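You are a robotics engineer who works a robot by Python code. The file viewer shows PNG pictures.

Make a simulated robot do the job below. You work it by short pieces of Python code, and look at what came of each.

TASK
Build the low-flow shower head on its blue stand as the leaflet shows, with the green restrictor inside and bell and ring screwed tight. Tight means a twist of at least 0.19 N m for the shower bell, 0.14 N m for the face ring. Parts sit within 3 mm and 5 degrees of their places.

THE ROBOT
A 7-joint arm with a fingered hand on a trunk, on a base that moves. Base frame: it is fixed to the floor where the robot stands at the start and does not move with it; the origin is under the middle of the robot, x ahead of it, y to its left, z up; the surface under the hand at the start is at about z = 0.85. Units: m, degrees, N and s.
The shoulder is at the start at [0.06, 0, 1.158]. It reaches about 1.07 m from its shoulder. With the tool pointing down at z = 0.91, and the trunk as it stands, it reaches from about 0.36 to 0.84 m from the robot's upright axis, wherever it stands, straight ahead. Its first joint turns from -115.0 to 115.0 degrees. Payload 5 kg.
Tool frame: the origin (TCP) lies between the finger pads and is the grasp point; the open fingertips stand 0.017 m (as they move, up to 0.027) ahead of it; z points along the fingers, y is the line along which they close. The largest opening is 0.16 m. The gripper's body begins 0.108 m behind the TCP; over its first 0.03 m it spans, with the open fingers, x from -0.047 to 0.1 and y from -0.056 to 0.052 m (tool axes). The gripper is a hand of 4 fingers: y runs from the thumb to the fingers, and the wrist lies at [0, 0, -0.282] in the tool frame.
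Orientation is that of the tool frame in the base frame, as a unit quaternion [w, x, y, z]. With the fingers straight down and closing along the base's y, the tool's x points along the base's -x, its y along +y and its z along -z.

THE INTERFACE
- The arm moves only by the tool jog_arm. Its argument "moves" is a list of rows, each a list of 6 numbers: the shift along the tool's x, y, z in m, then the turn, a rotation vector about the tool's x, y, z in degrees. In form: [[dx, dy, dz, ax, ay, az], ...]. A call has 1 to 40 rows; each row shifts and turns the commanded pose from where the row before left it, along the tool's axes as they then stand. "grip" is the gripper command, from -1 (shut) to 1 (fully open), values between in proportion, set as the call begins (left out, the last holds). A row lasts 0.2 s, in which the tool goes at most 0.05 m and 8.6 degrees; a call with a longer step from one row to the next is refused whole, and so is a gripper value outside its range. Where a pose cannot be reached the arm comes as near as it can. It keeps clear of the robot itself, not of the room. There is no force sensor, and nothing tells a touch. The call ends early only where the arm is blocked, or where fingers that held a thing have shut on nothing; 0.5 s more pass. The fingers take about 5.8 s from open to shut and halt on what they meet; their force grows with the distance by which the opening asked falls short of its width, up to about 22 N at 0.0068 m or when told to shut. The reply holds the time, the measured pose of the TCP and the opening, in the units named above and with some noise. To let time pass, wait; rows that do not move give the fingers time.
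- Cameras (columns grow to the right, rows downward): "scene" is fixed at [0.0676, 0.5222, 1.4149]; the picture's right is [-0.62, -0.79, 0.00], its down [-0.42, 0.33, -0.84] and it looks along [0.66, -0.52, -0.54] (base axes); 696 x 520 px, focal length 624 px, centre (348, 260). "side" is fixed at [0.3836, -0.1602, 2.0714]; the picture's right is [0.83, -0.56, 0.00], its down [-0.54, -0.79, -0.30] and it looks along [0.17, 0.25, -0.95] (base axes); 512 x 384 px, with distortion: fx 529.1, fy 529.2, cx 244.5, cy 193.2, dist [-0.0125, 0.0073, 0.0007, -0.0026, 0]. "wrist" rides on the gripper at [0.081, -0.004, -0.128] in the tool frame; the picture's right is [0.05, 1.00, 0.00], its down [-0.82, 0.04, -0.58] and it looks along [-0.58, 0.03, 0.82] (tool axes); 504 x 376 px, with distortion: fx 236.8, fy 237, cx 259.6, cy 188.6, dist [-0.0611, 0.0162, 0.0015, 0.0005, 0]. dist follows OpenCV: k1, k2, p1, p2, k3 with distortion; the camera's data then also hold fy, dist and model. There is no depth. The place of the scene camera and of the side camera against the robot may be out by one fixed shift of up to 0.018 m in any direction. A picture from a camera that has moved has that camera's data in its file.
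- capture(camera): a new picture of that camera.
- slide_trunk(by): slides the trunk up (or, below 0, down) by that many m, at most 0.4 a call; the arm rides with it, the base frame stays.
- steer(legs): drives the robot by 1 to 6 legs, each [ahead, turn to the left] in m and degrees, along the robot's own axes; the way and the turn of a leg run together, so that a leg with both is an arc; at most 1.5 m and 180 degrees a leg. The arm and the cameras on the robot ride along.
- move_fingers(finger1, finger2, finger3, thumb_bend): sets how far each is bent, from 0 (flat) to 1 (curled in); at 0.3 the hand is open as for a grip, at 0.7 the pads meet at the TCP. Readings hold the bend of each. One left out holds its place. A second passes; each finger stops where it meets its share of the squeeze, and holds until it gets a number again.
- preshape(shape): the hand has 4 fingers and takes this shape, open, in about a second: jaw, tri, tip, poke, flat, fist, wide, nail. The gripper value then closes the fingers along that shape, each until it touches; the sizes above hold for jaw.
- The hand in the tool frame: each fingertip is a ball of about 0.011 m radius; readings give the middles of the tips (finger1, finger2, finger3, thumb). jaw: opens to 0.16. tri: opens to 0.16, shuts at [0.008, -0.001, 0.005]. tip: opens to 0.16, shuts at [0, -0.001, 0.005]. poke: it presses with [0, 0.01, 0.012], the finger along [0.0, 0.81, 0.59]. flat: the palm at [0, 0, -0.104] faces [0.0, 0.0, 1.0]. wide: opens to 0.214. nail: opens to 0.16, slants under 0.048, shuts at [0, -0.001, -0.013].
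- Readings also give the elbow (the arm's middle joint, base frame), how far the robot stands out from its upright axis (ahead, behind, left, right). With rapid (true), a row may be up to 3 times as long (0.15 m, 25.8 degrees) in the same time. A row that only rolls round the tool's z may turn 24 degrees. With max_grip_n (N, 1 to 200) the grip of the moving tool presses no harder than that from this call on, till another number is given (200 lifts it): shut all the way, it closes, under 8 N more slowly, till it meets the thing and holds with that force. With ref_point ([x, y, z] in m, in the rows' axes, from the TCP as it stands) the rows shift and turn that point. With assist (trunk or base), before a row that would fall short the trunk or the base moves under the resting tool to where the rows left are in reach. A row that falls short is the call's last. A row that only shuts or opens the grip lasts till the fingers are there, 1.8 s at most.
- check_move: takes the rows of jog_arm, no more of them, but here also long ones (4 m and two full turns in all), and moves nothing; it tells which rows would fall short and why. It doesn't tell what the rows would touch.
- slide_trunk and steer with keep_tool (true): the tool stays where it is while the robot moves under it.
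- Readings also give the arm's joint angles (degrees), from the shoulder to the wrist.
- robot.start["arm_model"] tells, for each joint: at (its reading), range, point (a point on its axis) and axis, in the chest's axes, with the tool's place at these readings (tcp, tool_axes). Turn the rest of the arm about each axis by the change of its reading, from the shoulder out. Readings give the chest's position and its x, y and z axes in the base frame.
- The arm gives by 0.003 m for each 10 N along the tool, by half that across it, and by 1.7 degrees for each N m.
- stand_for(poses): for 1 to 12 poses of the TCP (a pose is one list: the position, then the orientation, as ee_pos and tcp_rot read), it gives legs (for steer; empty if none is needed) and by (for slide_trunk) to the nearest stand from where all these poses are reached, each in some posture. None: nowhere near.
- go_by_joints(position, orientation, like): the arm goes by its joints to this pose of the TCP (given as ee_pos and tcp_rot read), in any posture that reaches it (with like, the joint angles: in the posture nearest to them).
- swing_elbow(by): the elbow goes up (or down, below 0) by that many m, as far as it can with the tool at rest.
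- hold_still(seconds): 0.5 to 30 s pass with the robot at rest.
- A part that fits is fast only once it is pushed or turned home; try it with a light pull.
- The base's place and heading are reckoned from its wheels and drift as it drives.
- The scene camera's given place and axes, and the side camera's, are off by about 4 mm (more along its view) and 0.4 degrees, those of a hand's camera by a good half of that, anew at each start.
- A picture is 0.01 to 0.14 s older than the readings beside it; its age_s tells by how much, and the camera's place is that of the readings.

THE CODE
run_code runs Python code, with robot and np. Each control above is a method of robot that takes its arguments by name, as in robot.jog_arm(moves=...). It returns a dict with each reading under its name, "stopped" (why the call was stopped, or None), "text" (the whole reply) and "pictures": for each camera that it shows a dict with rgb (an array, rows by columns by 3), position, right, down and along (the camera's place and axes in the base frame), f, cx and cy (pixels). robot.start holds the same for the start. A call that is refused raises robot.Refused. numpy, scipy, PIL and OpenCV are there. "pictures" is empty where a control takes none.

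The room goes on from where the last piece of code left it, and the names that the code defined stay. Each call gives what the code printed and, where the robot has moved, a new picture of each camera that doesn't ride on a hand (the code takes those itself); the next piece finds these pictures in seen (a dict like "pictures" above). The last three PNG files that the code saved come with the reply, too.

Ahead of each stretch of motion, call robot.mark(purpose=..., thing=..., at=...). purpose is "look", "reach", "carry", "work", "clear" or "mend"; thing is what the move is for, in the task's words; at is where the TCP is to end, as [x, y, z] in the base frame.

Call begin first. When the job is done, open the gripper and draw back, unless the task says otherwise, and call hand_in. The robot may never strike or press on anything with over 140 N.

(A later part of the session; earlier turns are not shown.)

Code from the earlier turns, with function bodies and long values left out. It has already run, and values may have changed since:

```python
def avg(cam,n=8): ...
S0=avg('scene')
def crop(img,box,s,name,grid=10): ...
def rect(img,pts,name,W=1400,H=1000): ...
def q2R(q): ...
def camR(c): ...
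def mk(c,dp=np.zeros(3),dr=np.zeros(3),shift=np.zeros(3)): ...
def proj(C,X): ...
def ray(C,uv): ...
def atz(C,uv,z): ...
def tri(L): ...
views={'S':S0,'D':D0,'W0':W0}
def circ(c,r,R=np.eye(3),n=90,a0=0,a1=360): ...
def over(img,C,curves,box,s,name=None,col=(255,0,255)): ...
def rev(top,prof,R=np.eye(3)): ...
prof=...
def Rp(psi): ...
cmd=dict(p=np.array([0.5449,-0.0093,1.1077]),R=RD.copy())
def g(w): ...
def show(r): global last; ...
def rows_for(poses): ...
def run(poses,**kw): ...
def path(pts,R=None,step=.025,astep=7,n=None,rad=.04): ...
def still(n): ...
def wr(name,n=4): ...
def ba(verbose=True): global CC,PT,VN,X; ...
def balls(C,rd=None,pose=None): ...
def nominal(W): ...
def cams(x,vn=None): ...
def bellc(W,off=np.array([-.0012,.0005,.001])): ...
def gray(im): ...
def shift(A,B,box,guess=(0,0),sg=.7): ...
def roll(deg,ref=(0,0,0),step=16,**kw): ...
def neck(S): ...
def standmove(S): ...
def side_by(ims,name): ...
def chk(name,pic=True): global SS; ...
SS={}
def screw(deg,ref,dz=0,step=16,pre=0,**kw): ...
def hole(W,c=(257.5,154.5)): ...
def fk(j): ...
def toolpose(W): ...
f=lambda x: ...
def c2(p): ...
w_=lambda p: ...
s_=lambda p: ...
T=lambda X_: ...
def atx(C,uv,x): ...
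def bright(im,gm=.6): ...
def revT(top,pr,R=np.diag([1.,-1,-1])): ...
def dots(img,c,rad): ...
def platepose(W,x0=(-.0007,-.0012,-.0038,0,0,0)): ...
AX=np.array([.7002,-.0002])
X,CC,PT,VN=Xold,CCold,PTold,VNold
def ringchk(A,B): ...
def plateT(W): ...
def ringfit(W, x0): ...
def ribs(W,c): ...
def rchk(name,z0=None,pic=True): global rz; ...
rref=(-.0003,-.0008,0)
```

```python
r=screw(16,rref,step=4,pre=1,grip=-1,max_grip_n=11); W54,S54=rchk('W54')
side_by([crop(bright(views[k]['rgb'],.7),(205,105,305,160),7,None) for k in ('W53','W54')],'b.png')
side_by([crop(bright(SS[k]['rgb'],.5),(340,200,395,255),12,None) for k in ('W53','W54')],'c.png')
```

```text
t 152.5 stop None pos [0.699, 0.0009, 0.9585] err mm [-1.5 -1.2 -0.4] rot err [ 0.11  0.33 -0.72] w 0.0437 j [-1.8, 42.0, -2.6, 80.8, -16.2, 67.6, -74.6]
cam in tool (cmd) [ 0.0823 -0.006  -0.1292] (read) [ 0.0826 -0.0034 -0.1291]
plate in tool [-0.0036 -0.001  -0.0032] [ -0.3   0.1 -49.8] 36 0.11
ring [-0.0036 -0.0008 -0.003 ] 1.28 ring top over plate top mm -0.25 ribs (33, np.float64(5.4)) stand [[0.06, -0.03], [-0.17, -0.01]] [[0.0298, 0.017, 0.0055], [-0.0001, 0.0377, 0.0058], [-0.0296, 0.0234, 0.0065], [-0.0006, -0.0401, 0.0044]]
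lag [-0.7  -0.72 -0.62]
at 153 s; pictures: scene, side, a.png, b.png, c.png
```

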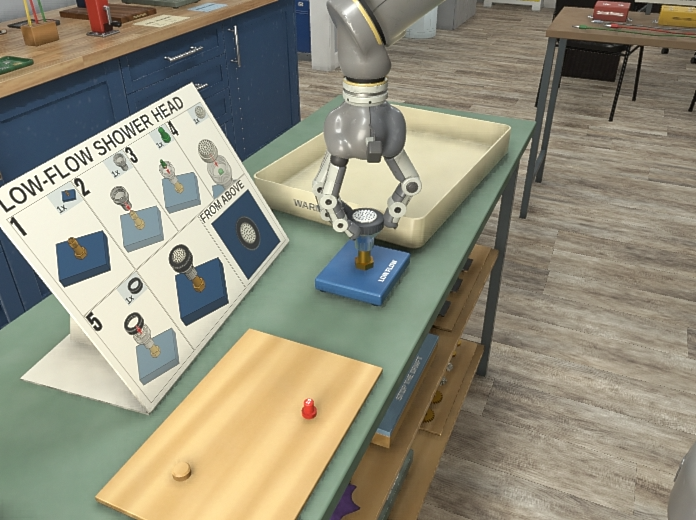

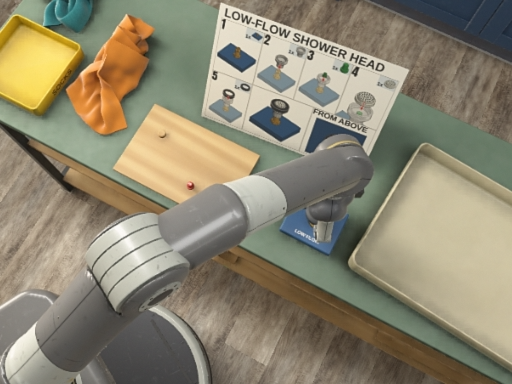

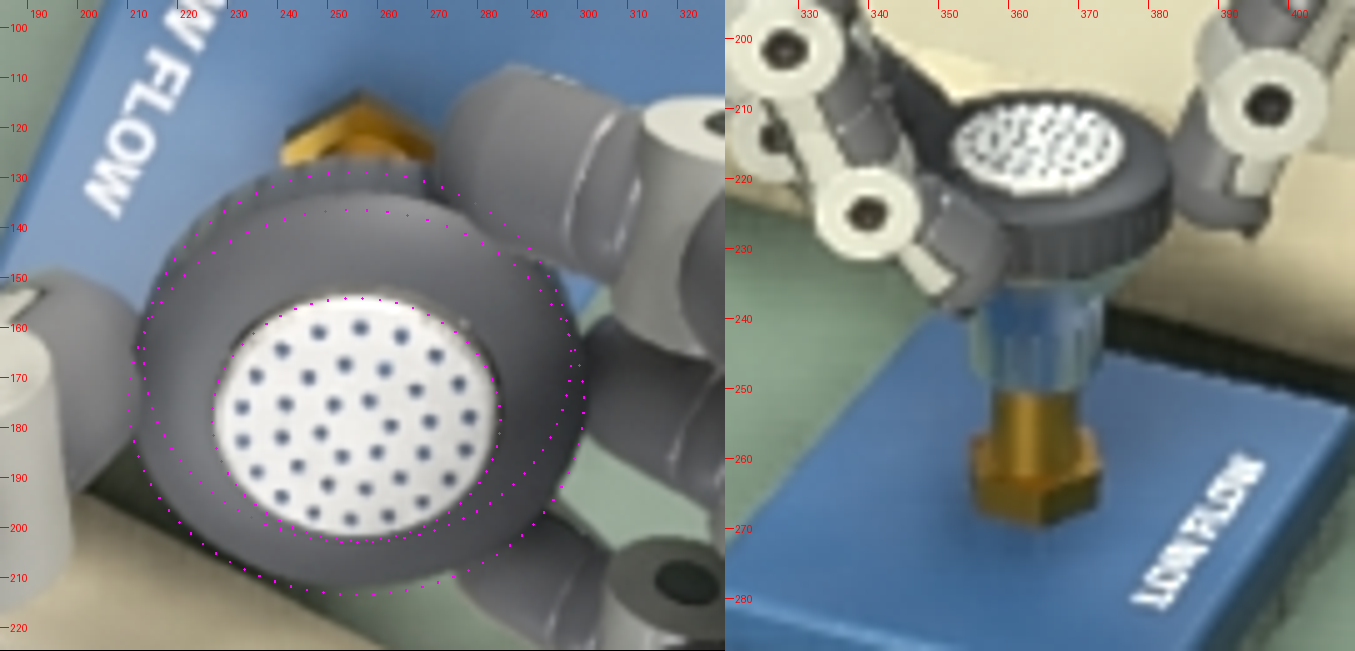

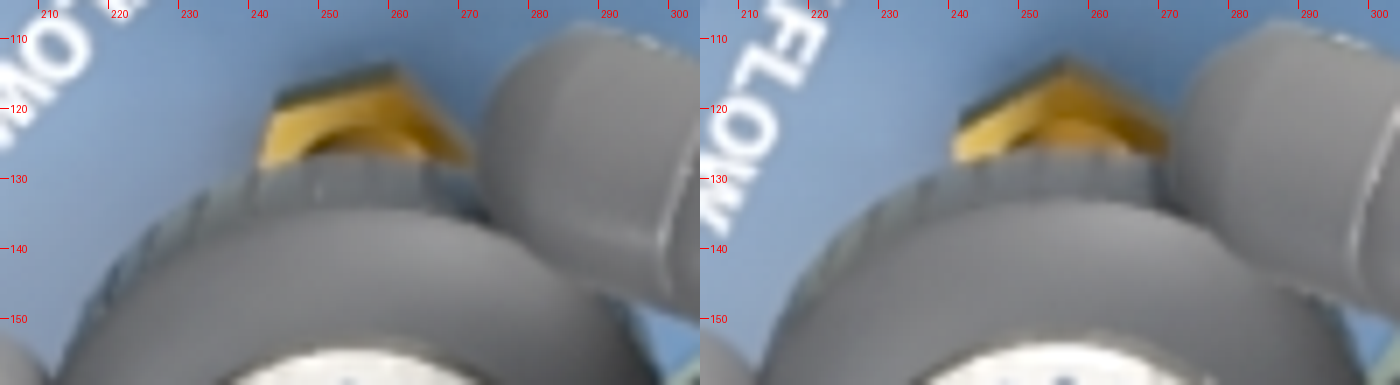

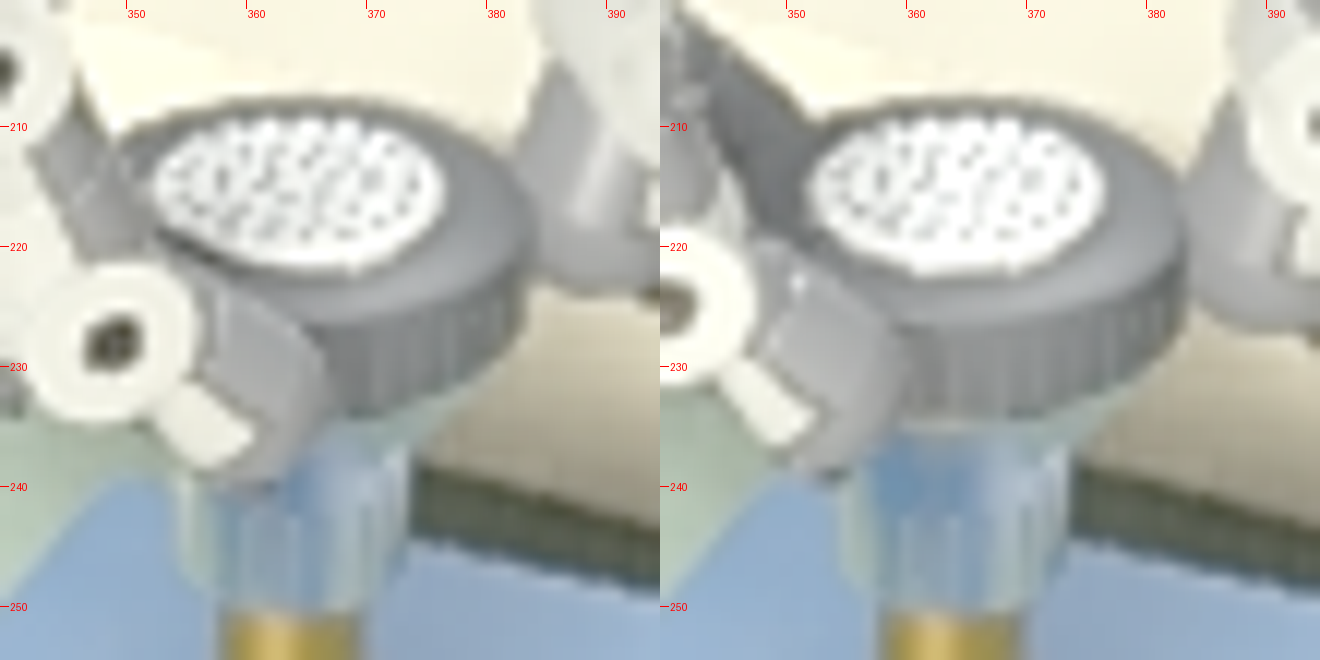

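```python
robot.mark(purpose='clear',thing='face ring',at=[0.65,0.0,1.09])
r=run(still(1),grip=g(.075))
W55,S55=rchk('W55',z0=-.001,pic=False)
p=cmd['p']
r=run(path([[p[0],p[1],1.04],[.65,0,1.09]],n=8),grip=g(.12))
W56=wr('W56');S56=avg('scene',8);D56=avg('side',8)
print('stand',standmove(S56),'red',shift(S0['rgb'],S56['rgb'],(298,394,320,422)),'leaflet',shift(S0['rgb'],S56['rgb'],(40,200,200,340)),'peg',shift(S0['rgb'],S56['rgb'],(168,458,194,484)))
fin=rev(np.r_[AX,.9598],prof['ring'])+rev(np.r_[AX,.9621],prof['plate'][:1])
side_by([crop(S56['rgb'],(325,195,405,290),8,None),over(S56['rgb'],CC['S'],fin,(325,195,405,290),8)],'a.png')
side_by([crop(W55['rgb'],(185,95,330,225),5,None),crop(W56['rgb'],(200,90,330,220),5,None)],'b.png')
```

```text
t 153.8 stop None pos [0.6999, 0.0006, 0.9588] err mm [-0.6 -1.5 -0.1] rot err [-0.04  0.25  0.  ] w 0.0762 j [-1.9, 42.1, -2.8, 80.6, -16.1, 67.5, -74.0]
cam in tool (cmd) [ 0.0798 -0.0055 -0.1274] (read) [ 0.0807 -0.0039 -0.1271]
plate in tool [-0.0014 -0.001  -0.003 ] [ -0.1   0.1 -50.4] 36 0.1
ring [-0.0014 -0.0007 -0.0023] 1.13 ring top over plate top mm -0.72 ribs (34, np.float64(3.7)) stand [[0.01, -0.01], [0.04, 0.01]] [[0.0303, 0.0486, 0.0061], [0.0003, 0.0481, 0.0076], [-0.03, 0.0487, 0.0074], [0.0003, -0.0508, 0.0035]]
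lag [-0.05  0.   -0.06]
t 155.9 stop None pos [0.6503, -0.0003, 1.09] err mm [ 0.3 -0.3  0. ] rot err [-0.07  0.14 -0.11] w 0.1185 j [-2.1, 27.2, -3.2, 85.1, -21.1, 80.2, -78.2]
cam in tool (cmd) [ 0.0789 -0.0057 -0.1278] (read) [ 0.0797 -0.0053 -0.1276]
stand [[0.06, 0.06], [0.14, 0.03]] red (array([ 0.13, -0.13]), 0.17) leaflet (array([ 0., -0.]), 0.01) peg (array([0.08, 0.04]), 0.05)
at 156 s; pictures: scene, side, a.png, b.png
```

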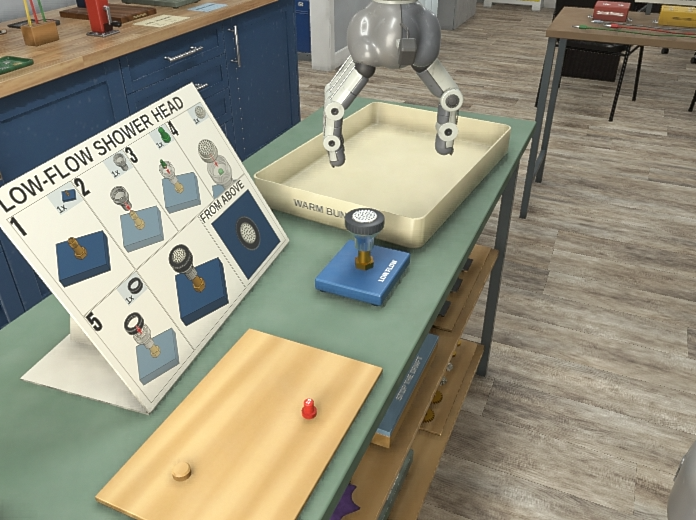

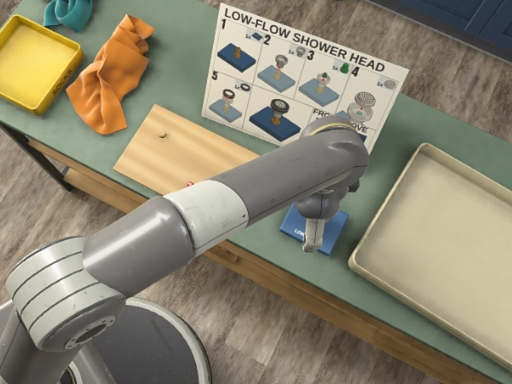

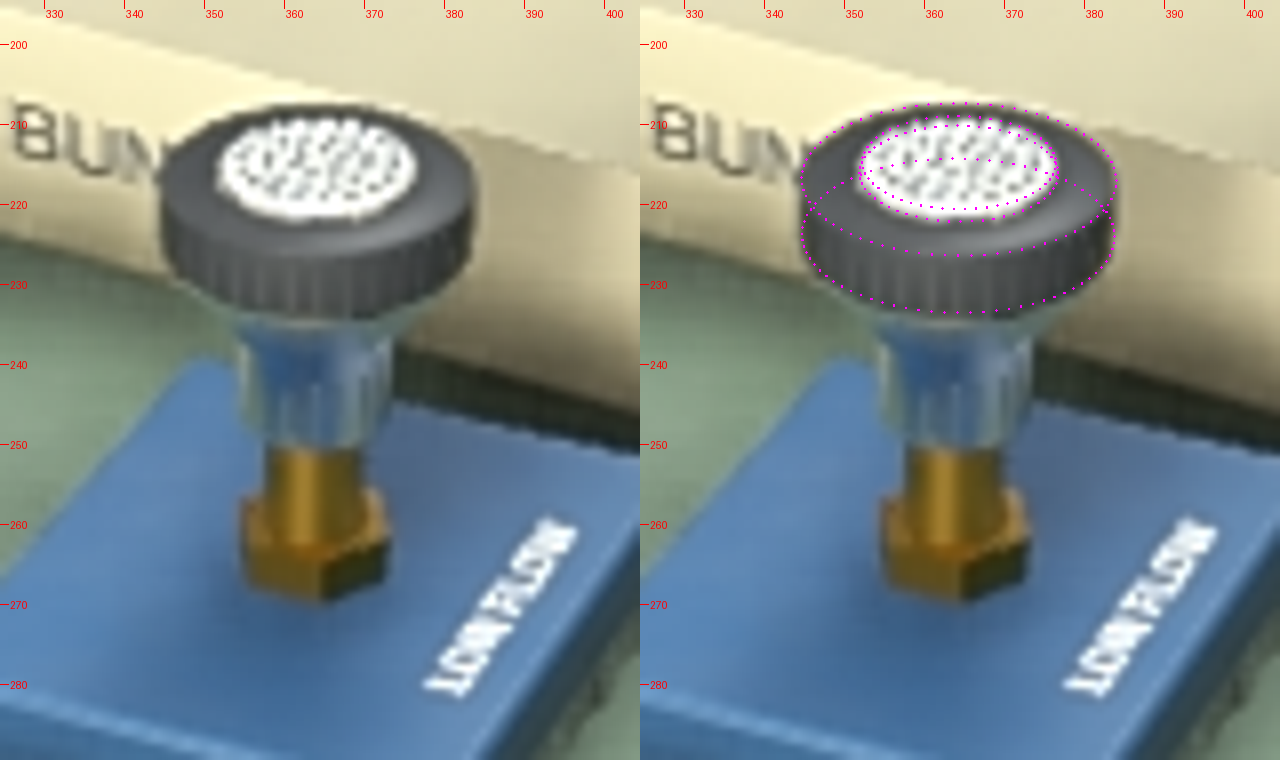

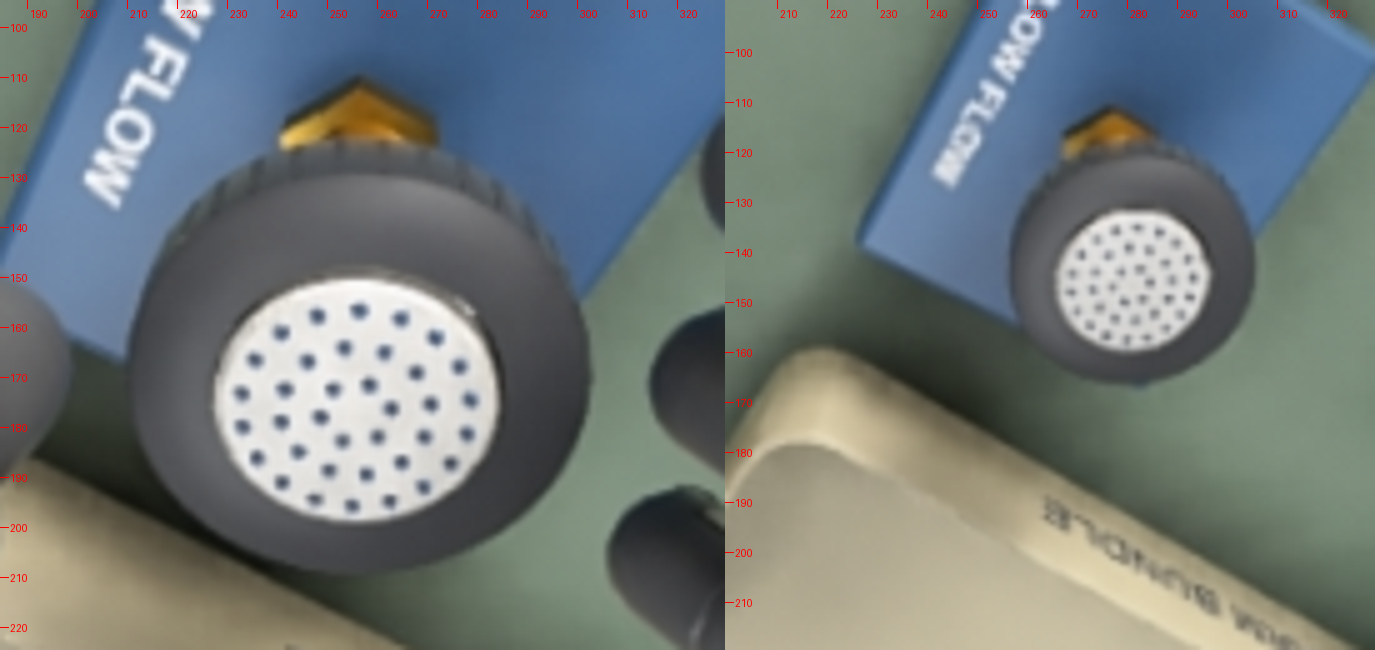

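Request:
hand_in()

```text
Handed in.
```

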